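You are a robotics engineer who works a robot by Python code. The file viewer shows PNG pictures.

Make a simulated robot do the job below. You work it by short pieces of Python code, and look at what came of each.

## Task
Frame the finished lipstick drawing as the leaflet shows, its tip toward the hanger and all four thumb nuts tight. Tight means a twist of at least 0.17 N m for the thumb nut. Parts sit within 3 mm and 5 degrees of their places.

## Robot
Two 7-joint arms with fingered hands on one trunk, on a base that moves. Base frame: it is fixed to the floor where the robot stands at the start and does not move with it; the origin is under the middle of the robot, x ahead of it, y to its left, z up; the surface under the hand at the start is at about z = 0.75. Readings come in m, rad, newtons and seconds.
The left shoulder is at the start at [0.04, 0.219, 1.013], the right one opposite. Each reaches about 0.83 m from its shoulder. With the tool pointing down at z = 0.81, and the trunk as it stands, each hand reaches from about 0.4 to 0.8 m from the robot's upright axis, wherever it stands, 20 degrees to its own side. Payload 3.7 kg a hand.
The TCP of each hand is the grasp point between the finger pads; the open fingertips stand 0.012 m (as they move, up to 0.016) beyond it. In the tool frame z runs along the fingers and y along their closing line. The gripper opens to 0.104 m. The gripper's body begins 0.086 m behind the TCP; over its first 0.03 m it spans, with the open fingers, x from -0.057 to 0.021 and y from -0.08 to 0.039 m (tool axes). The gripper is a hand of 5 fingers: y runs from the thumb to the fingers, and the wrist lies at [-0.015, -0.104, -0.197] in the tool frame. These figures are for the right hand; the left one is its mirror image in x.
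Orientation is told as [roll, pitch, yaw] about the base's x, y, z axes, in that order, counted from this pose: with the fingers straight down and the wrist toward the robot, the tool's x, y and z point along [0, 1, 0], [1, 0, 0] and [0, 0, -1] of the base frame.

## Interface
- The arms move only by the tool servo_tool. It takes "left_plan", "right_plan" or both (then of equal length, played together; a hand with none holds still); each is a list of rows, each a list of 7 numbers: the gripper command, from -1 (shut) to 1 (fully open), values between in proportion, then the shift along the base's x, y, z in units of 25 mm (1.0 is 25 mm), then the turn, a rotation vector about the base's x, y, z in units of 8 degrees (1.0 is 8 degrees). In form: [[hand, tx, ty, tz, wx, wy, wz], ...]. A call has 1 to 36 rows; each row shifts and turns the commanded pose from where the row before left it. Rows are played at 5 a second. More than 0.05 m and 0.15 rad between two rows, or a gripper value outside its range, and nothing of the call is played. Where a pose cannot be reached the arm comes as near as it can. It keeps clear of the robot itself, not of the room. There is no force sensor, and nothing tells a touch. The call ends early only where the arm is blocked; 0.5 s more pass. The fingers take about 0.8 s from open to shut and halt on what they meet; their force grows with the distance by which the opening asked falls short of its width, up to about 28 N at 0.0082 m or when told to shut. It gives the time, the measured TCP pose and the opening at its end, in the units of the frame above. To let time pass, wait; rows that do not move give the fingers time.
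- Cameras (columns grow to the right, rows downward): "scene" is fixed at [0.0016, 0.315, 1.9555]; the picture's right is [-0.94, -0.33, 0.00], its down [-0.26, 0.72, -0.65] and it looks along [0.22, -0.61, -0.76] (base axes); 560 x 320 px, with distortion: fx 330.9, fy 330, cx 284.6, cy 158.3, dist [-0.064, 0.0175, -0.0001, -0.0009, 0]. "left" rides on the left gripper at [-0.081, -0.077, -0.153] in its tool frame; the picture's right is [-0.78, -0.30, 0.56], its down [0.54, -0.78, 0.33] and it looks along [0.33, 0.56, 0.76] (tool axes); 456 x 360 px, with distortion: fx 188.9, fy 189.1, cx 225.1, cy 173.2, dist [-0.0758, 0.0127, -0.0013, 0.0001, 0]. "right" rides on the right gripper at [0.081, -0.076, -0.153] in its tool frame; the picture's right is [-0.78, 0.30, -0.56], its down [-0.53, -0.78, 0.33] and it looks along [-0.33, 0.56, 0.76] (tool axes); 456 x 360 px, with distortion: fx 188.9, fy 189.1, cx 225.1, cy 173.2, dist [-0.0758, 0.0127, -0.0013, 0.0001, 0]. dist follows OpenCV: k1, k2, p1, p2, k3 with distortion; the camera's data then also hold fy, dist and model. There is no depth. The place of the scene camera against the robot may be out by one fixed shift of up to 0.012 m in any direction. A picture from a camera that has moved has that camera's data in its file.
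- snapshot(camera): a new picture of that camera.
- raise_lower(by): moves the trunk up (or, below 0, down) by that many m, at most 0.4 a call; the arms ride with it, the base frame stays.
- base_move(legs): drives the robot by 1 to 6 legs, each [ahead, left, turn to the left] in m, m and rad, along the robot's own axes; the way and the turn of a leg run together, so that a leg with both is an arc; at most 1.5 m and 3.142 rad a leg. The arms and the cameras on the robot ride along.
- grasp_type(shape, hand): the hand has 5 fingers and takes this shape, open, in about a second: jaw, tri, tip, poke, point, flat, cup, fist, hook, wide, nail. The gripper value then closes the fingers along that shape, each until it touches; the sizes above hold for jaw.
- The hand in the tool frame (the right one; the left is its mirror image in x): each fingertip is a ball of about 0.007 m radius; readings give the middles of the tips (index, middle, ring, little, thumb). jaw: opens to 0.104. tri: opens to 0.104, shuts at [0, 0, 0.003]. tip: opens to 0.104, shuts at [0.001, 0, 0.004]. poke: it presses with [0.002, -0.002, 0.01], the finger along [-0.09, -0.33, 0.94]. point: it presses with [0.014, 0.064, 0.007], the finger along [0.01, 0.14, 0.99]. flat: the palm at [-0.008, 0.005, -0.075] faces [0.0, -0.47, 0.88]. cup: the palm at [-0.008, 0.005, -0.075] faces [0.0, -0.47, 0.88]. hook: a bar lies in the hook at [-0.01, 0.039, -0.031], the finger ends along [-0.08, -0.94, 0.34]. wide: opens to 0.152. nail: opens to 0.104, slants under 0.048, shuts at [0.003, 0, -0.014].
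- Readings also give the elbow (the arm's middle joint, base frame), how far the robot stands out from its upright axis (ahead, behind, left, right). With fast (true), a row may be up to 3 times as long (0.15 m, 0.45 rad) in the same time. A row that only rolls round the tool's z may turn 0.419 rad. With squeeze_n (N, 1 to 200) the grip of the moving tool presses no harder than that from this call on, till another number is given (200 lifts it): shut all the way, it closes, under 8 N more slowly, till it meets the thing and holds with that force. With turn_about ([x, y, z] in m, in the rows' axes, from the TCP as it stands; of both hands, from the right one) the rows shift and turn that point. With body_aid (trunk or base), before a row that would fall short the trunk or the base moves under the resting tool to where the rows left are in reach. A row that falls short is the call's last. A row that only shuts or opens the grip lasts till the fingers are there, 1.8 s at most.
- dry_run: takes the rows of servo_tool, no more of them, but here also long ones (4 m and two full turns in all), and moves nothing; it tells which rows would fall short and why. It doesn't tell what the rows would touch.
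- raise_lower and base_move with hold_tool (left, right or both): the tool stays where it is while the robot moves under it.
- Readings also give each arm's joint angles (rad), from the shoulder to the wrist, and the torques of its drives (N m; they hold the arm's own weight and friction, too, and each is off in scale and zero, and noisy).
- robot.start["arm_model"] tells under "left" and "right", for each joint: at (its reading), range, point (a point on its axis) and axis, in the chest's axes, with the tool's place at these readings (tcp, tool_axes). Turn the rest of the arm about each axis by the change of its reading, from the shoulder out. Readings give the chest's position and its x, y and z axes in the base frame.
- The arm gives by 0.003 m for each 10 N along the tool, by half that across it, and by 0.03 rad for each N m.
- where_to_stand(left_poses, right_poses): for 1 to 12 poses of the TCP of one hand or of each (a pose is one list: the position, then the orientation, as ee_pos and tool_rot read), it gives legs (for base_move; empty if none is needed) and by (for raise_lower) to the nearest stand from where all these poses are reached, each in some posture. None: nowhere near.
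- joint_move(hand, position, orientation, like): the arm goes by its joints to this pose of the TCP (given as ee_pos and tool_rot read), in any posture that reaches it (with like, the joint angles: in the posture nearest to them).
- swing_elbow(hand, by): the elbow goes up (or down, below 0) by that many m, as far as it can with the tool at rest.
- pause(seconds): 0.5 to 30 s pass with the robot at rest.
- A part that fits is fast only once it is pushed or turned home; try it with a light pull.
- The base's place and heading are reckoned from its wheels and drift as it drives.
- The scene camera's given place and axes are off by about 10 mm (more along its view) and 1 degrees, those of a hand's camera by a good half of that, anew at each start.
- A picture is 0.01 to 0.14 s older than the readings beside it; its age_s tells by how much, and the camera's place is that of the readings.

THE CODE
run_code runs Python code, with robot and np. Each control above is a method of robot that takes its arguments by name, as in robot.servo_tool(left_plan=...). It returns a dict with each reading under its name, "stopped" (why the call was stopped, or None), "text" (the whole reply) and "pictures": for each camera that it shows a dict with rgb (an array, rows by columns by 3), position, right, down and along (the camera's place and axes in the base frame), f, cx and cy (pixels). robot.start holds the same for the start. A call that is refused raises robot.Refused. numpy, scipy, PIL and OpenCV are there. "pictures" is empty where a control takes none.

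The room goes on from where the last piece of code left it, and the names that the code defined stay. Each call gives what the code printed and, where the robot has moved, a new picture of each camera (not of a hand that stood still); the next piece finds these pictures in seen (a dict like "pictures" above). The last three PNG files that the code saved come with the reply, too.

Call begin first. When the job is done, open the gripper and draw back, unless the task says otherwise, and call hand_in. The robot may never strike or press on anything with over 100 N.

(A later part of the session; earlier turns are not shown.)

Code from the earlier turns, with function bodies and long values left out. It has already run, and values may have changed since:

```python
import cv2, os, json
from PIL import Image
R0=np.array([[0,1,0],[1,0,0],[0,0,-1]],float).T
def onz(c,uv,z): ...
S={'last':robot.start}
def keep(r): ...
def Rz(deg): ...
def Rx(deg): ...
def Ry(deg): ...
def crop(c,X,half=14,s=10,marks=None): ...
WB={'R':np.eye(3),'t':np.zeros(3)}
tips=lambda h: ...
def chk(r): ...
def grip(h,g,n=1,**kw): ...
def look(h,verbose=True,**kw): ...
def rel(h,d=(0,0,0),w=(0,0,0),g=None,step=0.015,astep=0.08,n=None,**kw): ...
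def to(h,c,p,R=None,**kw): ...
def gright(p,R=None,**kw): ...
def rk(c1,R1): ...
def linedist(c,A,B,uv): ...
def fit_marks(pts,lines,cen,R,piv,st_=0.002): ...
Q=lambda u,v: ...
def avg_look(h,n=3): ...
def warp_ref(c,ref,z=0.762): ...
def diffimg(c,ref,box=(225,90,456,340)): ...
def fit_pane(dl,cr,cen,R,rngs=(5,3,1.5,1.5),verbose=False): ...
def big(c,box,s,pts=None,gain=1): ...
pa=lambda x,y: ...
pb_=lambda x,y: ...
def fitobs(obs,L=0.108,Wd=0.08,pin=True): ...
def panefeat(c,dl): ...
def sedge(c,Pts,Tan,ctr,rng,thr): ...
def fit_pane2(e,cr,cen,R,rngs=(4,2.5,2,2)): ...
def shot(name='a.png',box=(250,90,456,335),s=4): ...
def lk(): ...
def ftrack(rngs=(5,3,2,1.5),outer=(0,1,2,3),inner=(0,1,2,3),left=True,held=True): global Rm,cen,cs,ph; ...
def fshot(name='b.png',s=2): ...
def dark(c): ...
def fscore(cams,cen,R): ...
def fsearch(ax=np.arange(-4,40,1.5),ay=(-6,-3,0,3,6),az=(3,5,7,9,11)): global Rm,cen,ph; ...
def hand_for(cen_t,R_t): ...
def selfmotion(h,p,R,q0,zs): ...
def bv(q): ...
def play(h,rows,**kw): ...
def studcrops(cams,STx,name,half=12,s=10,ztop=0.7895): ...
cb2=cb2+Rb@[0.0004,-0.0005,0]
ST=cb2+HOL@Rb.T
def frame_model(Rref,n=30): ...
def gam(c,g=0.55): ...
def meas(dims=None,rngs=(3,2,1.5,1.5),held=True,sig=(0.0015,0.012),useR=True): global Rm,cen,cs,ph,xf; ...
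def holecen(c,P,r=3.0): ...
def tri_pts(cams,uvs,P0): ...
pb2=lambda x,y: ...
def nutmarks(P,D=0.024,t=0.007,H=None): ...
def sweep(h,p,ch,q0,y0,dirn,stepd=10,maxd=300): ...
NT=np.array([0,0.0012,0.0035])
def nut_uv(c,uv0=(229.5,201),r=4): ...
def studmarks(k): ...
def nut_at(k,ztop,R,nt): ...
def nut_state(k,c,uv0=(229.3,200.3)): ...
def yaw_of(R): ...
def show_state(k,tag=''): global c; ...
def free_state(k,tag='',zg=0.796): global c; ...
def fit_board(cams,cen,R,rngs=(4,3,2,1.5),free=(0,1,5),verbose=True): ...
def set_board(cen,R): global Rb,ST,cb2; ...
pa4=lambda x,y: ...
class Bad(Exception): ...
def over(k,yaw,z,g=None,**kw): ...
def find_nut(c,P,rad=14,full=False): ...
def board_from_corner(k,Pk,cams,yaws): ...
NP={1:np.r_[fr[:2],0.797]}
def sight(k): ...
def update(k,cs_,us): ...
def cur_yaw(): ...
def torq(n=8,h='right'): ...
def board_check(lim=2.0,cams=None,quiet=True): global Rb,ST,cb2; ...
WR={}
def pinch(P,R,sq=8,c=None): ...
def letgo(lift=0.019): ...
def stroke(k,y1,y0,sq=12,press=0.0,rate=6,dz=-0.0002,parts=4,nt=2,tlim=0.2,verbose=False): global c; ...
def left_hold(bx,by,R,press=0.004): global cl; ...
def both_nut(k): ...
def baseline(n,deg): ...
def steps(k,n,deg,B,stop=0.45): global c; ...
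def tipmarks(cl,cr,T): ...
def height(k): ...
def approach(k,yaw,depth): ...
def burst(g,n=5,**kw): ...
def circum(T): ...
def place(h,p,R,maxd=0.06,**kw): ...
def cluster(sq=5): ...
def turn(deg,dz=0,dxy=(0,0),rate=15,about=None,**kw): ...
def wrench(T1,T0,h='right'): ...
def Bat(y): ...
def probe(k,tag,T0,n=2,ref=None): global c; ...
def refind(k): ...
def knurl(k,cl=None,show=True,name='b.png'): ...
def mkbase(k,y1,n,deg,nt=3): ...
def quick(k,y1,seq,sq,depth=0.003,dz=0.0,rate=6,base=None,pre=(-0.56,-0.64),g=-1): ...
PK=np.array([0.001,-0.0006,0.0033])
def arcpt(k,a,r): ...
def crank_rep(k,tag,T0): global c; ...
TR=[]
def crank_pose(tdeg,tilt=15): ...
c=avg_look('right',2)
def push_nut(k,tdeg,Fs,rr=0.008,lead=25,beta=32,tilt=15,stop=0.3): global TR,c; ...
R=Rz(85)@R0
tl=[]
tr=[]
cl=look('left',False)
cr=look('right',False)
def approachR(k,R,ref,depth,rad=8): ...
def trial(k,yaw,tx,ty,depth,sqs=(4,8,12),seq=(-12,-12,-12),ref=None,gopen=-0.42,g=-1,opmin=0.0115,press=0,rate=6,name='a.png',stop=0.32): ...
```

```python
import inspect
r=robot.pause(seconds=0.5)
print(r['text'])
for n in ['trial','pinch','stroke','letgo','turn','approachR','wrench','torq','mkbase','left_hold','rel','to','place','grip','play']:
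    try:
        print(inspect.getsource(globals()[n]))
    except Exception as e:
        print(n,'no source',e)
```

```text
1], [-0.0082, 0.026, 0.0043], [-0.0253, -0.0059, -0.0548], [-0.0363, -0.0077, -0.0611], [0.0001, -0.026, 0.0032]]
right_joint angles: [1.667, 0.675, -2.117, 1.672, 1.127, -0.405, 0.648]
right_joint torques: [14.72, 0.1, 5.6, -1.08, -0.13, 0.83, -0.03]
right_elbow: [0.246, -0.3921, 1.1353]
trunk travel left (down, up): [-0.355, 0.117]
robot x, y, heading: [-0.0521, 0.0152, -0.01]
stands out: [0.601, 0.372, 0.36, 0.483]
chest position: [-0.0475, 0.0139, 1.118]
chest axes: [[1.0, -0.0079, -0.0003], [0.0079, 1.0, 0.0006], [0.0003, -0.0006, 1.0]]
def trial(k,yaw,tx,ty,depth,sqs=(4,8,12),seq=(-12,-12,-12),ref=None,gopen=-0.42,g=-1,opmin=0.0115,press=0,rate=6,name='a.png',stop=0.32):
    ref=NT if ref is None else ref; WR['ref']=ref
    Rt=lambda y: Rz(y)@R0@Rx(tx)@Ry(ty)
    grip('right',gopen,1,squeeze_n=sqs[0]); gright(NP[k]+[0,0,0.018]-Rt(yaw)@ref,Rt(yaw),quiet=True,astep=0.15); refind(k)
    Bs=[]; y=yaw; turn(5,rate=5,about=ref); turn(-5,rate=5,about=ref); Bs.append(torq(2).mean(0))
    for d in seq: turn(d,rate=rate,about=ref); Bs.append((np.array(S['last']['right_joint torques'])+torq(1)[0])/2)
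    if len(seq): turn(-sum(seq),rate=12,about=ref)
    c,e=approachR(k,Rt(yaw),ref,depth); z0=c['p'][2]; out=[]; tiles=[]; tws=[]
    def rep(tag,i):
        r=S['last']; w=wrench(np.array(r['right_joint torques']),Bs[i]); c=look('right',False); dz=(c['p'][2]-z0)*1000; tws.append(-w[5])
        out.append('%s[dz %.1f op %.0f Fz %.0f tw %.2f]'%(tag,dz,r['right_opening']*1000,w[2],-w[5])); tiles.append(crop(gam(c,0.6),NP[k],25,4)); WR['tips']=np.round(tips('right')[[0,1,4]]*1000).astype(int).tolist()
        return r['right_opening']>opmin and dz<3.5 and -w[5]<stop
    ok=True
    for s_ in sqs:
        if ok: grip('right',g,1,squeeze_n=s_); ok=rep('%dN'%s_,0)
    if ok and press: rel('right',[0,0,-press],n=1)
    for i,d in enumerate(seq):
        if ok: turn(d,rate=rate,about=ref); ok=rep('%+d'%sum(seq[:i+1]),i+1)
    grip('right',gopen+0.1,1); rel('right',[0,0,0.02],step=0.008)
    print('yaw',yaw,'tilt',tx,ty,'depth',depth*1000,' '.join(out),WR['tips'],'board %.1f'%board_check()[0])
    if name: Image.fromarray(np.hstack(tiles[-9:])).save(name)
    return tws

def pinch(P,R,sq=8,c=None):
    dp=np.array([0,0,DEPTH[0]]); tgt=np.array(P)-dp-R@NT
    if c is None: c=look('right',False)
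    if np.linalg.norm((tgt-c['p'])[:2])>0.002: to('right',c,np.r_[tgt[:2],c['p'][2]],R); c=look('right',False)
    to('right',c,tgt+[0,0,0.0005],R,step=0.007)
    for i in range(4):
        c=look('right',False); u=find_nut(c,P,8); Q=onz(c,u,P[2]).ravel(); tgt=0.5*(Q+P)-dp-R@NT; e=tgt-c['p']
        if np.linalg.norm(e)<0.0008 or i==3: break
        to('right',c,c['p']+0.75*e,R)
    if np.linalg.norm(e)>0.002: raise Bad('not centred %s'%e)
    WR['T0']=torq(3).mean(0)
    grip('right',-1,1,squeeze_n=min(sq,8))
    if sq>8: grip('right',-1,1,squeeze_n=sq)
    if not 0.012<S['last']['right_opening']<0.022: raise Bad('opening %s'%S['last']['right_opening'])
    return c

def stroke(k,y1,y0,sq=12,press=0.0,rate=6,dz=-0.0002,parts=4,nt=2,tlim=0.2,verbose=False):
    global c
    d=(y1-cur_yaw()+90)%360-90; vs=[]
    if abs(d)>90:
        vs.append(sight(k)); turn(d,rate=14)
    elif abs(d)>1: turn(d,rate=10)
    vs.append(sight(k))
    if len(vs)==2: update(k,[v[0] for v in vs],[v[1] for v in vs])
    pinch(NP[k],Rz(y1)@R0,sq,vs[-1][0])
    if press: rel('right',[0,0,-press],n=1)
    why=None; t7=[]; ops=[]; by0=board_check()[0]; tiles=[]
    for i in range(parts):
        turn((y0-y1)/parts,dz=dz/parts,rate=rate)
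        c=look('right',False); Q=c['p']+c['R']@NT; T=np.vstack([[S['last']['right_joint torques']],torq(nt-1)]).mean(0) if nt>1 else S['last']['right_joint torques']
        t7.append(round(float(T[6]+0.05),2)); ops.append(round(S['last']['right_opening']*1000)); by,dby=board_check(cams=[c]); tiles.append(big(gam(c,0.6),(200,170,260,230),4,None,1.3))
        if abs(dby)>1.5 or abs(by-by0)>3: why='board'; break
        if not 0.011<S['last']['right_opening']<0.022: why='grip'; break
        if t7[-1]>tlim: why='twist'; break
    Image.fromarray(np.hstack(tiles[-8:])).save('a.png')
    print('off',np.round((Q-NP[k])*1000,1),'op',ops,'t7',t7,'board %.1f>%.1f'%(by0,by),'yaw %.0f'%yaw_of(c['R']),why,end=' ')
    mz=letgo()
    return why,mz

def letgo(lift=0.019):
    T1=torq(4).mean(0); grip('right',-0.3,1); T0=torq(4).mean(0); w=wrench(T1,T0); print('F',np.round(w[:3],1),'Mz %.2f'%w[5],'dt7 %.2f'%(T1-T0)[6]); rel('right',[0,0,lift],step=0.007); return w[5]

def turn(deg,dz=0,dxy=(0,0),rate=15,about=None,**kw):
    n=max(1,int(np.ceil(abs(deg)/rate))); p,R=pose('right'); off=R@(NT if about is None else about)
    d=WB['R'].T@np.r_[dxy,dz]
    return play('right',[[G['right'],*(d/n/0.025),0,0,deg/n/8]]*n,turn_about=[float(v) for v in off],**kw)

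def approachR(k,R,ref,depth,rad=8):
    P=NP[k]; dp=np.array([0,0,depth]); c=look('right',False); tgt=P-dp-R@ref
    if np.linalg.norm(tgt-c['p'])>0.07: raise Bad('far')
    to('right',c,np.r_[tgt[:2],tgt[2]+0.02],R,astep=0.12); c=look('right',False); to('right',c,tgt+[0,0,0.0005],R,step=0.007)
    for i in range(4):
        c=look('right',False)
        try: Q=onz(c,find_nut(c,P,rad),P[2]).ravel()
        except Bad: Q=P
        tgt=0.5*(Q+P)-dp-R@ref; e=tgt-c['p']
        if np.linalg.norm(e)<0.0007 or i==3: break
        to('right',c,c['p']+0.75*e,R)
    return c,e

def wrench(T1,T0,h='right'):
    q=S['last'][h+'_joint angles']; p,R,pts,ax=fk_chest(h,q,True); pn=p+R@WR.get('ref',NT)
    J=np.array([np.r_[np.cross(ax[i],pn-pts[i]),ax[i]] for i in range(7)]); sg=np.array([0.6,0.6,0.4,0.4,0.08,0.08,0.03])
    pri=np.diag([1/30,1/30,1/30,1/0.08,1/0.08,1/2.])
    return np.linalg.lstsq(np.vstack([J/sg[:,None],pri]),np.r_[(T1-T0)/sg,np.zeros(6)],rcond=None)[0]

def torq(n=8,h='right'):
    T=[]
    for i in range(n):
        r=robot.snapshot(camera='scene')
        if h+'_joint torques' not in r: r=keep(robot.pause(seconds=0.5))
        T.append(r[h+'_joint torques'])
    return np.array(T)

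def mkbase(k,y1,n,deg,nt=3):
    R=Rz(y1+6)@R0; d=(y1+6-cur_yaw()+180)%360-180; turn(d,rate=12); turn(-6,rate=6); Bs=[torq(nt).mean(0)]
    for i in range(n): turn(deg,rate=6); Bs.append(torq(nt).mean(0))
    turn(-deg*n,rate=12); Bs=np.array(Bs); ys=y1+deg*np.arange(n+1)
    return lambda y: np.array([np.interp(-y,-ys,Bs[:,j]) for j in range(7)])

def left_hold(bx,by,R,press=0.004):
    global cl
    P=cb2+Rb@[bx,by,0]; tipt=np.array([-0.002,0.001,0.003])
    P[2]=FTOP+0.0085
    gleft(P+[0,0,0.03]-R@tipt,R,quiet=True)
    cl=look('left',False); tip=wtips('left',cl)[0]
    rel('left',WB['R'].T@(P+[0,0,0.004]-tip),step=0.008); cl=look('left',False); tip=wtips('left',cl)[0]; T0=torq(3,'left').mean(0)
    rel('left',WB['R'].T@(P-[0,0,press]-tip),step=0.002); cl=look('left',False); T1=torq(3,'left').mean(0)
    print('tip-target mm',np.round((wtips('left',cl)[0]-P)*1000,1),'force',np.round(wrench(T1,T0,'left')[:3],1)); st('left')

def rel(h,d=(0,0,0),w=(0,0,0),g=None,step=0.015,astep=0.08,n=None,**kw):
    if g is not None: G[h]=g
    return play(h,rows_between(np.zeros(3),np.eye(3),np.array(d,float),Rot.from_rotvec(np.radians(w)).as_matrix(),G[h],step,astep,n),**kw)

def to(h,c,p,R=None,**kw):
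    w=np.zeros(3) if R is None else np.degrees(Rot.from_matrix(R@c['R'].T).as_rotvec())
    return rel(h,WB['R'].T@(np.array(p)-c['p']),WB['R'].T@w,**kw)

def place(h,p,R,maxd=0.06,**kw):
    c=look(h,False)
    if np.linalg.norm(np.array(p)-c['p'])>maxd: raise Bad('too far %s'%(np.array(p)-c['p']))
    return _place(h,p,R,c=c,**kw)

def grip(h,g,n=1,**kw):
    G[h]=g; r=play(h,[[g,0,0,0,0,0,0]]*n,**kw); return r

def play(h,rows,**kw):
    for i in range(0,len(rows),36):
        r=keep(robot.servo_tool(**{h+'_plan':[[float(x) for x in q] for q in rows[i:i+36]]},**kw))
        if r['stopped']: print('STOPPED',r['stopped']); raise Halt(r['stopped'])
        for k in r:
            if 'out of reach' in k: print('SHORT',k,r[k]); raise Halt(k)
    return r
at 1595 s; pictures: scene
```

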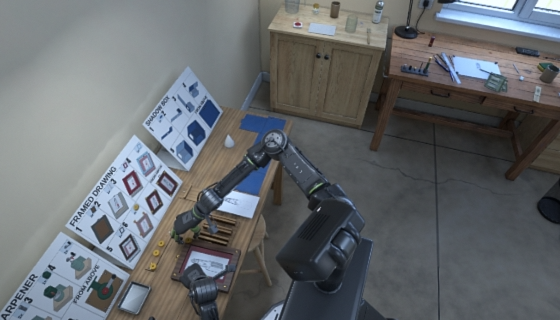

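```python
cr=look('right',False); cl=look('left',False)
Image.fromarray(np.hstack([cv2.resize(gam(cr,0.6)['rgb'],None,fx=2,fy=2,interpolation=cv2.INTER_CUBIC),cv2.resize(gam(cl,0.6)['rgb'],None,fx=2,fy=2,interpolation=cv2.INTER_CUBIC)])).save('a.png')
print(S['last']['text'])
print(NP, ST, cb2)
```

```text
time_s: 1591.1
left_ee_pos: [0.3762, 0.02, 0.7901]
left_tool_rot: [-0.008, -0.019, -0.529]
left_opening: 0.0002
left_shape: poke
left_fingertips: [[-0.0026, -0.001, 0.0035], [0.0088, -0.0043, -0.0468], [0.0255, -0.0066, -0.055], [0.0367, -0.0092, -0.062], [-0.0061, -0.0027, -0.041]]
left_joint angles: [0.456, 0.271, -0.768, 2.037, 0.312, -1.511, 0.408]
left_joint torques: [1.43, 2.73, -0.91, -2.44, 0.6, -1.56, -0.3]
left_elbow: [0.1457, 0.3012, 0.8457]
right_ee_pos: [0.4958, -0.103, 0.8065]
right_tool_rot: [0.002, -0.088, 0.688]
right_opening: 0.0348
right_shape: tri
right_fingertips: [[0.0088, 0.0252, 0.0041], [-0.0082, 0.026, 0.0043], [-0.0253, -0.0059, -0.0548], [-0.0363, -0.0077, -0.0611], [0.0001, -0.026, 0.0032]]
right_joint angles: [1.667, 0.675, -2.119, 1.672, 1.126, -0.403, 0.648]
right_joint torques: [14.6, -0.48, 5.89, -1.01, -0.12, 0.77, -0.02]
right_elbow: [0.246, -0.3921, 1.1353]
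right joints allow a turn about the tool's z of: [3.142, 0.0]
trunk travel left (down, up): [-0.355, 0.117]
robot x, y, heading: [-0.0521, 0.0152, -0.01]
stands out: [0.601, 0.371, 0.36, 0.483]
chest position: [-0.0474, 0.0141, 1.1182]
chest axes: [[1.0, -0.0079, -0.0004], [0.0079, 1.0, 0.0005], [0.0004, -0.0005, 1.0]]
{1: array([ 0.4968, -0.0989,  0.7938])} [[ 0.4777  0.0339  0.7643]
 [ 0.4961 -0.0988  0.7643]
 [ 0.2895  0.0079  0.7643]
 [ 0.3079 -0.1248  0.7643]] [ 0.3928 -0.0455  0.7643]
at 1600 s; pictures: a.png
```

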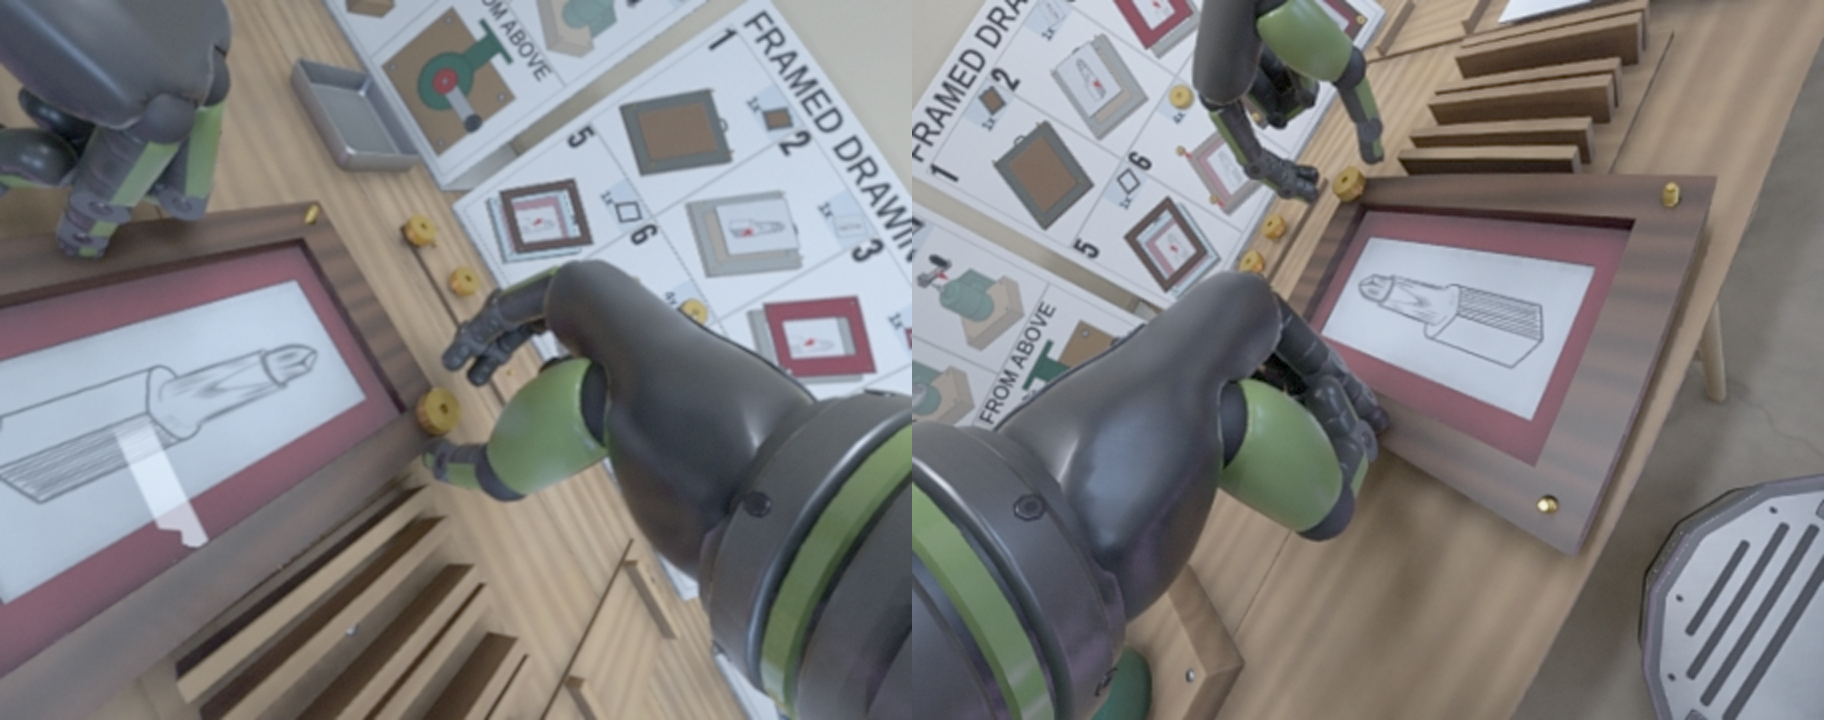

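```python
def rd(tag,B=None,pz=0.5,h='right',idx=(0,1,4),pic=None):
    r=keep(robot.pause(seconds=pz)) if pz else S['last']
    T=np.array(r[h+'_joint torques']); w=wrench(T,B,h) if B is not None else np.zeros(6)
    p=np.array(r[h+'_ee_pos']); p0=WR.get('p0',p)
    print('%-7s t%.1f dp %s yaw %.1f op %.1f F %s tw %.2f tips %s'%(tag,r['time_s'],np.round((p-p0)*1000,1),np.degrees(r[h+'_tool_rot'][2]),r[h+'_opening']*1000,np.round(w[:3]).astype(int),-w[5],np.round(tips(h)[list(idx)]*1000,1).tolist()))
    if pic is not None: pic.append(crop(gam(look(h,False),0.6),NP[WR['k']],25,4))
    return r,w
k=1; WR['k']=1; WR['ref']=NT
R=Rz(30)@R0
grip('right',-0.42,1,squeeze_n=4)
gright(NP[k]+[0,0,0.018]-R@NT,R,quiet=True,astep=0.15); refind(k)
c,e=approachR(k,R,NT,0.0045); print(e,c['p'])
B=torq(3).mean(0); WR['p0']=np.array(S['last']['right_ee_pos']); til=[]
rd('open',B,pic=til)
grip('right',-1,1,squeeze_n=4); rd('4N now',B,0)
for i in range(4): rd('4N',B,pic=til if i%2 else None)
if S['last']['right_opening']>0.0115:
    for sq in (8,12,16):
        grip('right',-1,1,squeeze_n=sq); rd('%dN now'%sq,B,0); rd('%dN'%sq,B); rd('%dN'%sq,B,pic=til)
        if S['last']['right_opening']<0.0115: break
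Image.fromarray(np.hstack(til)).save('a.png')
```

```text
[ 0.0002  0.     -0.0002] [ 0.4956 -0.0998  0.793 ]
open    t1614.1 dp [0. 0. 0.] yaw 29.6 op 30.1 F [ 1  0 -1] tw 0.01 tips [[9.2, 21.7, 4.8], [-9.2, 22.6, 4.1], [0.0, -22.4, 3.5]]
4N now  t1616.4 dp [ 2.4  0.1 10.7] yaw 29.6 op 1.9 F [ -7  -2 -12] tw -0.08 tips [[8.6, 5.1, 5.6], [-8.9, 10.5, 5.2], [0.7, -10.8, 2.8]]
4N      t1617.1 dp [1.7 1.  9.3] yaw 29.5 op 1.9 F [  0   1 -14] tw 0.01 tips [[7.9, -0.1, 3.2], [-9.2, 4.0, 2.3], [-1.6, -8.3, 1.5]]
4N      t1617.7 dp [1.8 0.9 9.2] yaw 29.7 op 2.1 F [  0   1 -15] tw -0.04 tips [[7.9, -0.4, 1.3], [-9.2, 4.0, 2.3], [-1.6, -8.3, 1.5]]
4N      t1619.3 dp [1.9 1.  9.2] yaw 29.7 op 2.0 F [  0   1 -15] tw 0.03 tips [[7.9, -0.4, 1.3], [-9.2, 4.0, 2.3], [-1.6, -8.3, 1.5]]
4N      t1620.0 dp [1.9 1.1 9.2] yaw 29.7 op 2.0 F [  0   0 -15] tw 0.01 tips [[7.9, -0.4, 1.3], [-9.6, 5.4, 2.1], [-1.6, -8.3, 1.5]]
at 1620 s; pictures: scene, right, a.png
```

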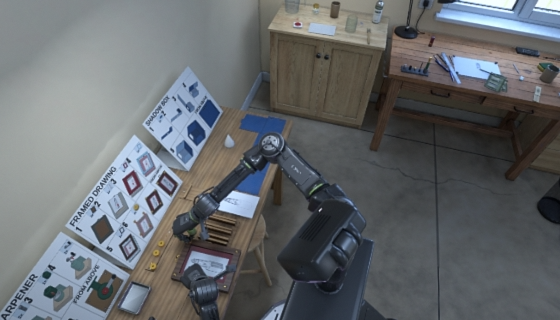

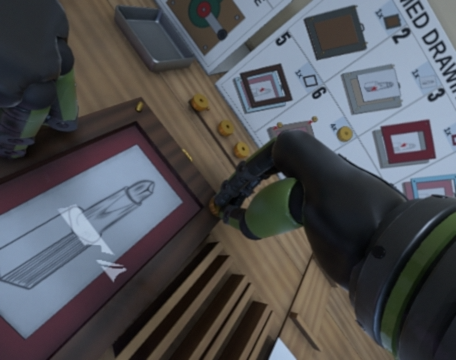

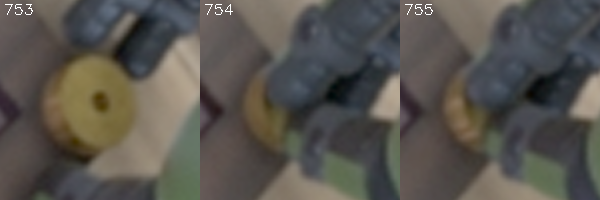

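```python
rel('right',[0,0,0.012],n=2); grip('right',-0.42,1,squeeze_n=200)
c,e=approachR(k,R,NT,0.0040); print(e,c['p'])
B=torq(3).mean(0); WR['p0']=np.array(S['last']['right_ee_pos']); til=[]; til2=[]
rd('open',B,pic=til); til2.append(crop(gam(look('left',False),0.6),NP[1],25,4))
for op in (26.5,23,19.5,16,12.5):
    g=op/52-1; grip('right',g,1); rd('%.1f now'%op,B,0); r,w=rd('%.1f'%op,B,pic=til); til2.append(crop(gam(look('left',False),0.6),NP[1],25,4))
    if r['right_ee_pos'][2]-WR['p0'][2]>0.005: break
Image.fromarray(np.vstack([np.hstack(til),np.hstack(til2)])).save('a.png')
```

```text
[ 0.0004 -0.0002  0.0005] [ 0.4955 -0.0995  0.7928]
open    t1636.7 dp [0. 0. 0.] yaw 29.6 op 29.2 F [0 0 1] tw -0.02 tips [[8.6, 21.6, 4.4], [-8.6, 22.0, 3.7], [-0.2, -22.8, 3.2]]
26.5 now t1640.2 dp [-0.1  0.   0.2] yaw 29.6 op 25.4 F [0 0 0] tw -0.00 tips [[8.5, 17.2, 3.1], [-9.3, 17.9, 2.6], [0.0, -17.4, 1.9]]
26.5    t1640.8 dp [ 0.1 -0.1  0. ] yaw 29.6 op 26.3 F [0 0 0] tw 0.05 tips [[8.9, 19.9, 4.3], [-9.4, 19.8, 3.6], [-0.1, -20.1, 3.3]]
23.0 now t1644.2 dp [-0.1 -0.2  0.3] yaw 29.6 op 23.6 F [ 2  1 -2] tw -0.00 tips [[8.6, 18.9, 4.9], [-9.2, 19.8, 4.9], [-0.1, -18.2, 2.8]]
23.0    t1644.9 dp [0. 0. 0.] yaw 29.6 op 23.5 F [1 0 0] tw 0.11 tips [[8.6, 18.9, 4.9], [-9.2, 19.8, 4.9], [0.3, -20.3, 3.4]]
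19.5 now t1648.4 dp [ 0.4 -0.2  8. ] yaw 29.4 op 20.0 F [ -1   5 -12] tw -0.02 tips [[7.6, 12.6, 1.3], [-9.1, 11.7, 2.0], [0.0, -9.5, 0.0]]
19.5    t1649.1 dp [0.1 2.4 8.1] yaw 29.6 op 18.8 F [  3   3 -13] tw 0.04 tips [[7.7, 13.3, 3.2], [-8.4, 14.0, 3.8], [-0.5, -13.3, 1.1]]
at 1651 s; pictures: scene, right, a.png
```

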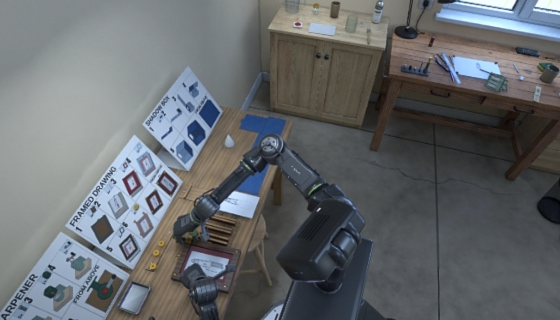

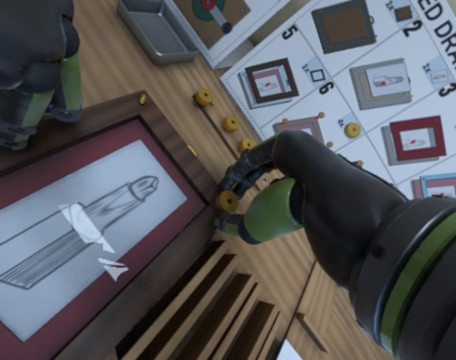

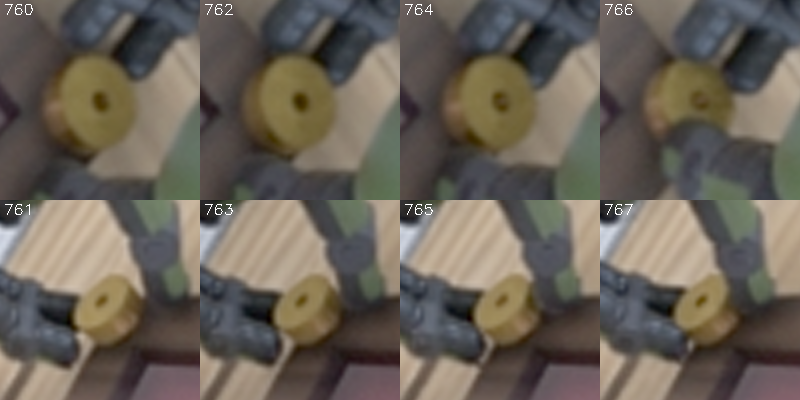

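```python
for i in range(8): rd('19.5',B)
grip('right',-0.42,1); rel('right',[0,0,0.02],step=0.008)
WR['p0']=np.array(S['last']['right_ee_pos']); B=torq(2).mean(0)
for op in (26.5,23,19.5):
    g=op/52-1; grip('right',g,1); rd('%.1f now'%op,B,0)
    for i in range(3): rd('%.1f'%op,B)
```

```text
19.5    t1654.3 dp [1.4 1.6 1.7] yaw 29.6 op 17.8 F [ 1  0 -1] tw 0.13 tips [[7.8, 17.6, 4.7], [-8.7, 16.5, 4.3], [0.1, -17.8, 2.8]]
19.5    t1655.0 dp [1.4 1.6 1.7] yaw 29.6 op 17.8 F [ 0  0 -1] tw 0.05 tips [[7.8, 17.6, 4.7], [-8.7, 16.5, 4.3], [0.1, -17.8, 2.8]]
19.5    t1655.6 dp [1.4 1.6 1.7] yaw 29.6 op 17.8 F [ 1  0 -2] tw -0.01 tips [[7.8, 17.6, 4.7], [-8.7, 16.5, 4.3], [0.1, -17.8, 2.8]]
19.5    t1656.3 dp [1.4 1.6 1.7] yaw 29.6 op 17.8 F [ 1  0 -2] tw 0.09 tips [[7.8, 17.6, 4.7], [-8.7, 16.5, 4.3], [0.1, -17.8, 2.8]]
19.5    t1657.0 dp [1.4 1.6 1.7] yaw 29.6 op 17.8 F [ 1  0 -1] tw 0.04 tips [[7.8, 17.6, 4.7], [-8.7, 16.5, 4.3], [0.1, -17.8, 2.8]]
19.5    t1657.6 dp [1.4 1.6 1.7] yaw 29.6 op 17.8 F [ 1  0 -1] tw 0.08 tips [[7.8, 17.6, 4.7], [-8.7, 16.5, 4.3], [0.1, -17.8, 2.8]]
19.5    t1658.3 dp [1.4 1.6 1.7] yaw 29.6 op 17.8 F [ 1  0 -1] tw 0.02 tips [[7.8, 17.6, 4.7], [-8.7, 16.5, 4.3], [0.1, -17.8, 2.8]]
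19.5    t1659.0 dp [1.3 1.5 1.7] yaw 29.6 op 17.8 F [ 1 -1 -1] tw 0.05 tips [[7.8, 17.6, 4.7], [-8.7, 16.5, 4.3], [0.1, -17.8, 2.8]]
26.5 now t1663.9 dp [ 0.1 -0.2 -0.3] yaw 29.6 op 27.0 F [-1  0  1] tw 0.01 tips [[8.2, 20.5, 4.1], [-8.5, 19.7, 3.9], [-0.4, -20.6, 3.2]]
26.5    t1664.5 dp [ 0.  -0.2 -0.3] yaw 29.6 op 27.7 F [-1  0  0] tw 0.01 tips [[8.2, 20.5, 4.1], [-8.5, 19.7, 3.9], [-0.4, -20.6, 3.2]]
26.5    t1665.2 dp [ 0.  -0.3 -0.3] yaw 29.6 op 27.7 F [-1  0  1] tw -0.03 tips [[8.2, 20.5, 4.1], [-8.5, 19.7, 3.9], [-0.4, -20.6, 3.2]]
26.5    t1665.9 dp [ 0.  -0.3 -0.3] yaw 29.6 op 27.7 F [-1  0  1] tw -0.05 tips [[8.2, 20.5, 4.1], [-8.5, 19.7, 3.9], [-0.4, -20.6, 3.2]]
23.0 now t1666.9 dp [ 0.  -0.2 -0.3] yaw 29.6 op 22.9 F [-2 -1  1] tw -0.10 tips [[8.0, 20.0, 4.2], [-8.8, 18.9, 3.6], [-0.3, -18.4, 4.3]]
23.0    t1667.6 dp [ 0.  -0.3 -0.3] yaw 29.6 op 21.7 F [-1  0  1] tw -0.01 tips [[7.8, 18.1, 4.0], [-8.8, 18.9, 3.6], [-0.1, -19.3, 3.3]]
23.0    t1668.3 dp [ 0.  -0.3 -0.3] yaw 29.6 op 21.7 F [-1  0  0] tw -0.07 tips [[7.8, 18.1, 4.0], [-8.8, 18.9, 3.6], [-0.1, -19.3, 3.3]]
23.0    t1668.9 dp [ 0.  -0.2 -0.3] yaw 29.6 op 21.7 F [-1  0  1] tw -0.06 tips [[7.8, 18.1, 4.0], [-8.8, 18.9, 3.6], [-0.1, -19.3, 3.3]]
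19.5 now t1669.6 dp [ 0.  -0.3 -0.3] yaw 29.6 op 20.2 F [-1  0  1] tw -0.03 tips [[8.0, 17.3, 4.0], [-8.8, 16.9, 3.8], [0.4, -17.1, 2.6]]
19.5    t1670.3 dp [ 0.  -0.3 -0.3] yaw 29.6 op 19.9 F [-1  0  1] tw 0.00 tips [[8.0, 17.3, 4.0], [-8.8, 16.9, 3.8], [0.2, -18.3, 2.6]]
19.5    t1671.0 dp [ 0.1 -0.2 -0.3] yaw 29.6 op 19.9 F [-1  0  1] tw 0.04 tips [[8.0, 17.3, 4.0], [-8.8, 16.9, 3.8], [0.2, -18.3, 2.6]]
19.5    t1671.6 dp [ 0.  -0.3 -0.3] yaw 29.6 op 19.9 F [-1  0  1] tw -0.03 tips [[8.0, 17.3, 4.0], [-8.8, 16.9, 3.8], [0.2, -18.3, 2.6]]
at 1672 s; pictures: scene, right
```

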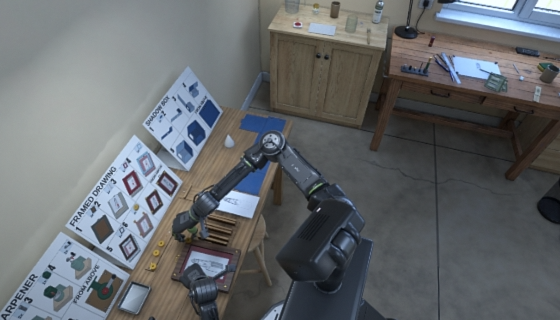

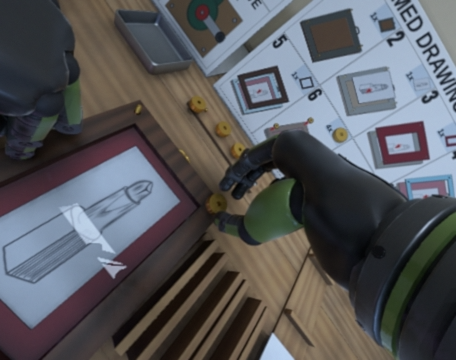

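```python
def go_tcp(k,R,z,gopen=-0.42,sq=200):
    grip('right',gopen,1,squeeze_n=sq)
    c,e=approachR(k,R,NT,NP[k][2]-z+NT[2]); print('TCP z %.1f'%(c['p'][2]*1000),'err',np.round(e*1000,1))
    WR['B']=torq(3).mean(0); WR['p0']=np.array(S['last']['right_ee_pos']); return c
for z in (0.7955,0.7943):
    c=go_tcp(1,R,z); B=WR['B']; t0=S['last']['time_s']
    for op in (26.5,23,19.5,16):
        t0=S['last']['time_s']; grip('right',op/52-1,1); r,w=rd('%.1f %.1fs'%(op,S['last']['time_s']-t0),B,0); r,w=rd('%.1f'%op,B)
        if r['right_ee_pos'][2]-WR['p0'][2]>0.004: break
    grip('right',-0.35,1); rel('right',[0,0,0.02],step=0.008)
```

```text
TCP z 795.1 err [1.  0.7 0.4]
26.5 0.8s t1689.0 dp [0.  0.1 0. ] yaw 29.5 op 27.1 F [-1  0  1] tw -0.01 tips [[8.4, 20.6, 4.0], [-9.1, 20.6, 3.7], [0.2, -21.9, 3.4]]
26.5    t1689.7 dp [0. 0. 0.] yaw 29.5 op 27.1 F [-1  0  1] tw -0.00 tips [[8.4, 20.6, 4.0], [-9.1, 20.6, 3.7], [0.3, -22.0, 3.1]]
23.0 0.9s t1690.6 dp [-1.3  0.9  4.9] yaw 29.6 op 23.4 F [ 0 -1 -5] tw 0.06 tips [[8.5, 16.8, 3.8], [-9.0, 15.5, 3.7], [-0.2, -15.1, 2.0]]
23.0    t1691.3 dp [-1.   0.4  1.8] yaw 29.7 op 21.6 F [ 0 -1  1] tw 0.08 tips [[8.6, 19.2, 3.5], [-9.1, 18.8, 3.9], [0.4, -20.3, 2.8]]
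19.5 0.8s t1692.1 dp [-0.7  0.1  5.3] yaw 29.6 op 20.7 F [ 2  1 -7] tw -0.02 tips [[7.7, 18.0, 2.7], [-8.8, 14.9, 3.3], [0.3, -14.5, 1.7]]
19.5    t1692.8 dp [-0.5  1.   6. ] yaw 29.6 op 20.0 F [ 2  0 -8] tw 0.05 tips [[8.0, 15.3, 3.0], [-8.8, 14.9, 3.3], [0.3, -14.5, 1.7]]
TCP z 794.0 err [-0.   0.1  0.3]
26.5 0.7s t1706.2 dp [0. 0. 0.] yaw 29.7 op 25.0 F [0 0 0] tw 0.09 tips [[8.8, 20.0, 5.2], [-8.6, 21.2, 5.1], [-0.7, -21.6, 2.8]]
26.5    t1706.8 dp [0. 0. 0.] yaw 29.7 op 24.7 F [0 0 0] tw 0.03 tips [[8.8, 20.0, 5.2], [-8.6, 21.2, 5.1], [-0.7, -21.6, 2.8]]
23.0 0.6s t1707.4 dp [0. 0. 0.] yaw 29.7 op 21.8 F [0 0 1] tw -0.00 tips [[9.4, 19.3, 4.3], [-9.3, 18.9, 4.4], [0.4, -18.6, 2.8]]
23.0    t1708.1 dp [0. 0. 0.] yaw 29.7 op 21.5 F [1 0 0] tw -0.00 tips [[9.3, 18.0, 3.7], [-9.3, 18.9, 4.4], [0.4, -18.6, 2.8]]
19.5 0.6s t1708.7 dp [0.  0.2 0.1] yaw 29.7 op 18.9 F [0 0 0] tw 0.10 tips [[9.3, 16.8, 3.7], [-9.4, 16.4, 4.6], [1.6, -19.2, 3.2]]
19.5    t1709.3 dp [ 0.4 -0.2  0.5] yaw 29.7 op 18.4 F [ 0 -1  0] tw 0.05 tips [[9.3, 16.8, 3.7], [-9.4, 16.4, 4.6], [1.6, -19.2, 3.2]]
16.0 1.3s t1710.6 dp [ 1.3 -1.9  8.6] yaw 30.0 op 14.9 F [-2  1 -9] tw 0.01 tips [[8.1, 10.2, 1.4], [-9.3, 12.6, 3.2], [-0.3, -8.5, 1.8]]
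16.0    t1711.3 dp [ 0.  -0.5  7.5] yaw 30.0 op 13.3 F [  2   1 -13] tw 0.02 tips [[8.6, 13.3, 4.1], [-8.6, 14.1, 4.3], [-0.4, -13.2, 2.5]]
at 1714 s; pictures: scene, right
```

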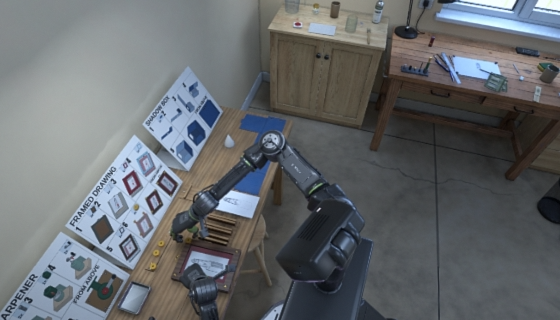

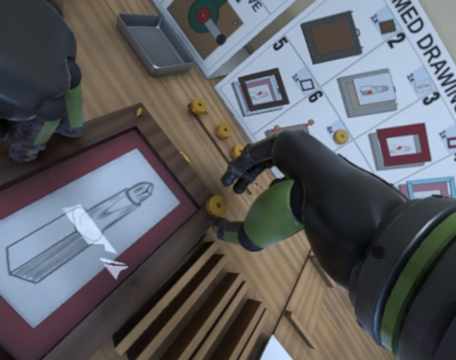

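```python
c=go_tcp(1,R,0.7940,gopen=-0.35); B=WR['B']; ydir=R[:,1]; til=[]
rd('open',B,pic=til)
for s_ in (0.004,0.003,0.003,0.003):
    rel('right',WB['R'].T@ydir*s_,n=1); rd('thumb',B,0); r,w=rd('thumb',B,pic=til)
    if r['right_ee_pos'][2]-WR['p0'][2]>0.004: break
rel('right',[0,0,0.02],step=0.008)
c=go_tcp(1,R,0.7940,gopen=-0.35); B=WR['B']
for s_ in (0.004,0.003,0.003,0.003):
    rel('right',-WB['R'].T@ydir*s_,n=1); rd('fing',B,0); r,w=rd('fing',B,pic=til)
    if r['right_ee_pos'][2]-WR['p0'][2]>0.004: break
rel('right',WB['R'].T@ydir*0.008,n=1); rel('right',[0,0,0.02],step=0.008)
Image.fromarray(np.hstack(til)).save('a.png'); print(board_check(),cb2)
```

```text
TCP z 793.8 err [ 0.1 -0.2  0.2]
open    t1728.8 dp [-0.1  0.   0. ] yaw 29.5 op 34.9 F [0 0 0] tw -0.01 tips [[9.2, 24.4, 4.0], [-9.5, 23.4, 3.7], [-0.8, -23.2, 3.2]]
thumb   t1730.7 dp [2.9 1.9 0.4] yaw 29.5 op 34.9 F [ 1  0 -1] tw 0.08 tips [[9.2, 24.4, 4.0], [-9.5, 23.4, 3.7], [-0.8, -23.2, 3.2]]
thumb   t1731.3 dp [3.1 2.2 0.5] yaw 29.5 op 34.9 F [0 0 0] tw -0.02 tips [[9.2, 24.4, 4.0], [-9.5, 23.4, 3.7], [-0.8, -23.2, 3.2]]
thumb   t1733.3 dp [ 4.3  3.2 -0.6] yaw 29.5 op 35.6 F [ 1  1 -2] tw -0.10 tips [[9.2, 24.4, 4.0], [-9.5, 23.4, 3.7], [-1.0, -24.2, 3.5]]
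thumb   t1734.0 dp [ 4.3  3.2 -0.8] yaw 29.5 op 35.6 F [0 1 0] tw -0.03 tips [[9.2, 24.4, 4.0], [-9.5, 23.4, 3.7], [-1.0, -24.2, 3.5]]
thumb   t1735.7 dp [ 7.5  3.2 -0.7] yaw 29.5 op 35.5 F [1 1 0] tw -0.13 tips [[9.2, 24.4, 4.0], [-9.5, 23.4, 3.7], [-1.1, -27.1, 2.6]]
thumb   t1736.3 dp [ 7.3  3.4 -0.5] yaw 29.5 op 36.3 F [1 1 0] tw -0.07 tips [[9.2, 24.4, 4.0], [-9.5, 23.4, 3.7], [-1.1, -27.1, 2.6]]
thumb   t1738.4 dp [10.5  6.8  1.4] yaw 29.6 op 37.0 F [ 2  2 -1] tw 0.03 tips [[9.2, 24.4, 4.0], [-9.5, 23.4, 3.7], [-0.6, -28.7, 2.9]]
thumb   t1739.0 dp [10.5  6.8  1.4] yaw 29.5 op 37.0 F [ 3  3 -3] tw -0.01 tips [[9.2, 24.4, 4.0], [-9.5, 23.4, 3.7], [-0.6, -28.7, 2.9]]
TCP z 793.4 err [-0.   0.2  0.6]
fing    t1753.6 dp [-2.4 -1.7  1. ] yaw 29.5 op 35.3 F [0 0 1] tw 0.09 tips [[9.2, 24.4, 4.0], [-9.5, 23.4, 3.7], [0.1, -24.6, 2.9]]
fing    t1754.2 dp [-2.2 -1.8  1.3] yaw 29.5 op 35.3 F [-1  0  0] tw -0.11 tips [[9.2, 24.4, 4.0], [-9.5, 23.4, 3.7], [0.1, -24.6, 2.9]]
fing    t1755.8 dp [-5.5 -4.7  1.2] yaw 29.5 op 35.5 F [-1 -1  0] tw -0.09 tips [[9.2, 24.4, 4.0], [-9.5, 23.4, 3.7], [0.1, -24.6, 2.9]]
fing    t1756.5 dp [-5.4 -4.8  1.1] yaw 29.5 op 35.5 F [ 0  0 -1] tw -0.02 tips [[9.2, 24.4, 4.0], [-9.5, 23.4, 3.7], [0.1, -24.6, 2.9]]
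fing    t1758.3 dp [-7.1 -5.4  2.2] yaw 29.5 op 36.0 F [-3 -1 -1] tw -0.08 tips [[8.7, 26.4, 3.5], [-9.5, 23.4, 3.7], [0.1, -24.6, 2.9]]
fing    t1759.0 dp [-7.5 -5.1  2.1] yaw 29.5 op 35.9 F [-1 -1 -3] tw -0.01 tips [[8.7, 26.4, 3.5], [-9.0, 24.7, 3.5], [0.1, -24.6, 2.9]]
fing    t1760.9 dp [-9.  -5.2  3. ] yaw 29.6 op 36.3 F [-4 -3 -2] tw 0.03 tips [[9.8, 26.0, 4.9], [-8.9, 25.3, 3.9], [0.1, -24.6, 2.9]]
fing    t1761.5 dp [-9.4 -5.2  2.5] yaw 29.6 op 36.2 F [-3 -3 -2] tw 0.07 tips [[9.8, 26.0, 4.9], [-8.9, 25.3, 3.9], [0.1, -24.6, 2.9]]
(np.float64(7.7582876611004545), np.float64(-0.11939849054366025)) [ 0.3915 -0.0463  0.7643]
at 1765 s; pictures: scene, right, a.png
```

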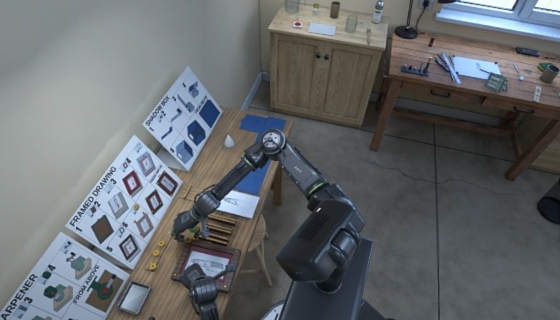

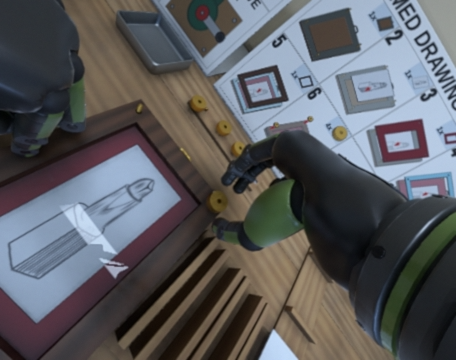

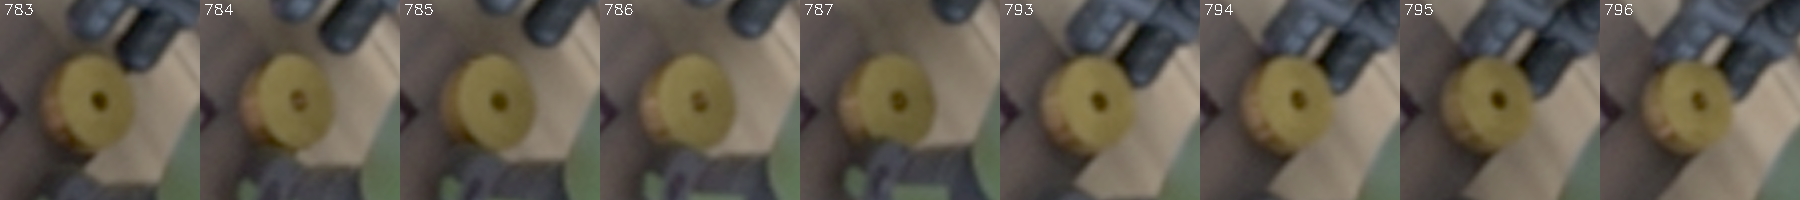

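```python
til=[]; til2=[]; us=[]
c0=look('right',False); cl0=look('left',False)
for i in range(8):
    robot.pause(seconds=0.5)
    c=dict(c0); c['rgb']=robot.snapshot(camera='right')['pictures']['right']['rgb']; c.pop('fl',None)
    til.append(crop(gam(c,0.6),NP[1]-[0,0,0.004],18,6)); 
    try: us.append(find_nut(c,NP[1],8))
    except Bad: pass
    c=dict(cl0); c['rgb']=robot.snapshot(camera='left')['pictures']['left']['rgb']; c.pop('fl',None)
    til2.append(crop(gam(c,0.6),NP[1]-[0,0,0.004],18,6))
print(np.round(us,2))
Image.fromarray(np.vstack([np.hstack(til),np.hstack(til2)])).save('a.png')
```

```text
[[219.24 200.84]
 [219.2  200.65]
 [219.2  200.71]
 [219.41 200.77]
 [219.33 200.79]
 [219.33 200.84]
 [219.18 200.72]
 [219.42 200.83]]
at 1781 s; pictures: scene, a.png
```

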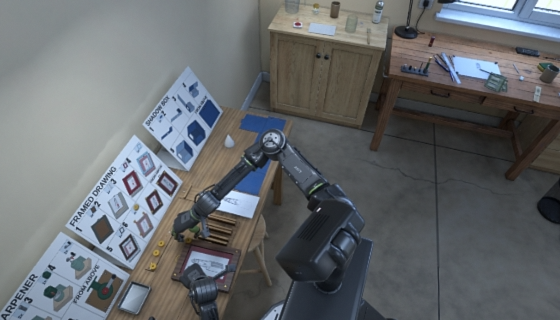

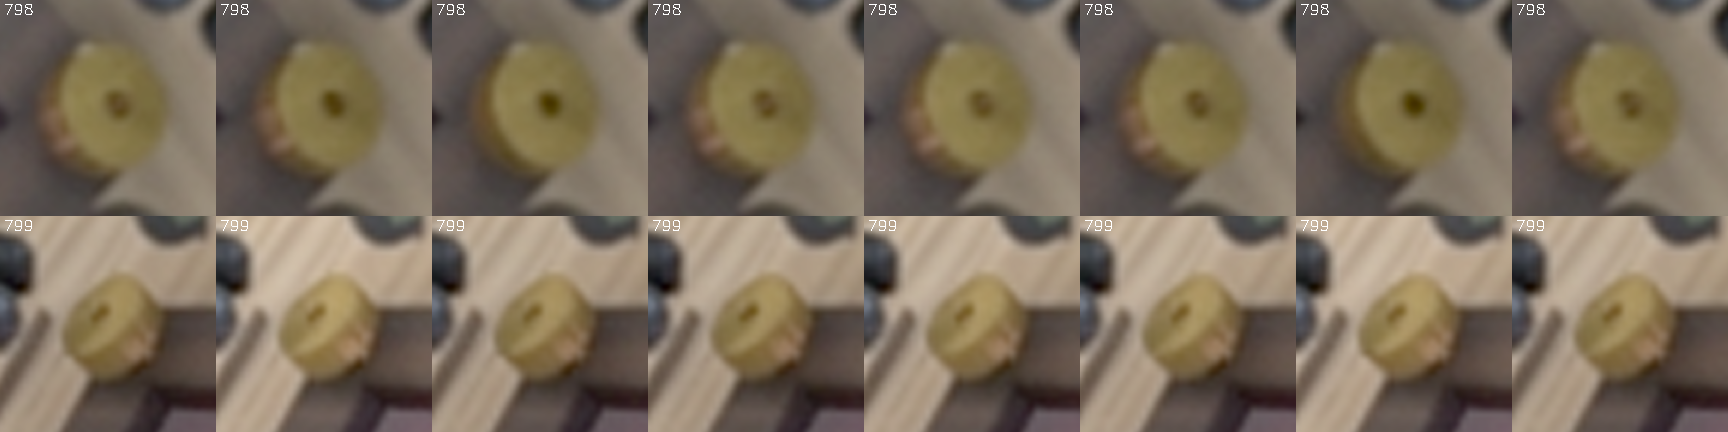

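```python
gright(NP[1]+[-0.02,0.0,0.075],Rz(20)@R0,quiet=True)
ims=[]; SH={}
for shp in ('fist','flat','hook'):
    r=keep(robot.grasp_type(shape=shp,hand='right')); print(shp,'open',np.round(tips('right')*1000).astype(int).tolist())
    grip('right',-1,1,squeeze_n=200); r=keep(robot.pause(seconds=0.5)); print(shp,'shut',np.round(tips('right')*1000).astype(int).tolist())
    cr=look('right',False); cl=look('left',False); SH[shp]=(cr,cl)
    ims.append(np.vstack([gam(cr,0.6)['rgb'],gam(cl,0.6)['rgb']]))
Image.fromarray(cv2.resize(np.hstack(ims),None,fx=1.4,fy=1.4,interpolation=cv2.INTER_CUBIC)).save('a.png')
```

```text
fist open [[6, -7, -54], [-9, -8, -51], [-25, -11, -58], [-39, -11, -61], [21, 22, -20]]
fist shut [[5, -5, -57], [-10, -7, -57], [-26, -10, -63], [-38, -10, -66], [20, 16, -19]]
flat open [[12, 90, -19], [-11, 98, -12], [-32, 92, -18], [-56, 67, -28], [42, 56, -48]]
flat shut [[12, 96, -25], [-11, 106, -20], [-32, 98, -24], [-55, 74, -34], [40, 56, -47]]
hook open [[8, 36, -16], [-10, 41, -8], [-28, 36, -14], [-47, 25, -29], [47, 50, -42]]
hook shut [[8, 2, -60], [-10, 1, -58], [-27, 0, -60], [-44, 0, -63], [38, 53, -43]]
at 1802 s; pictures: scene, right, a.png
```

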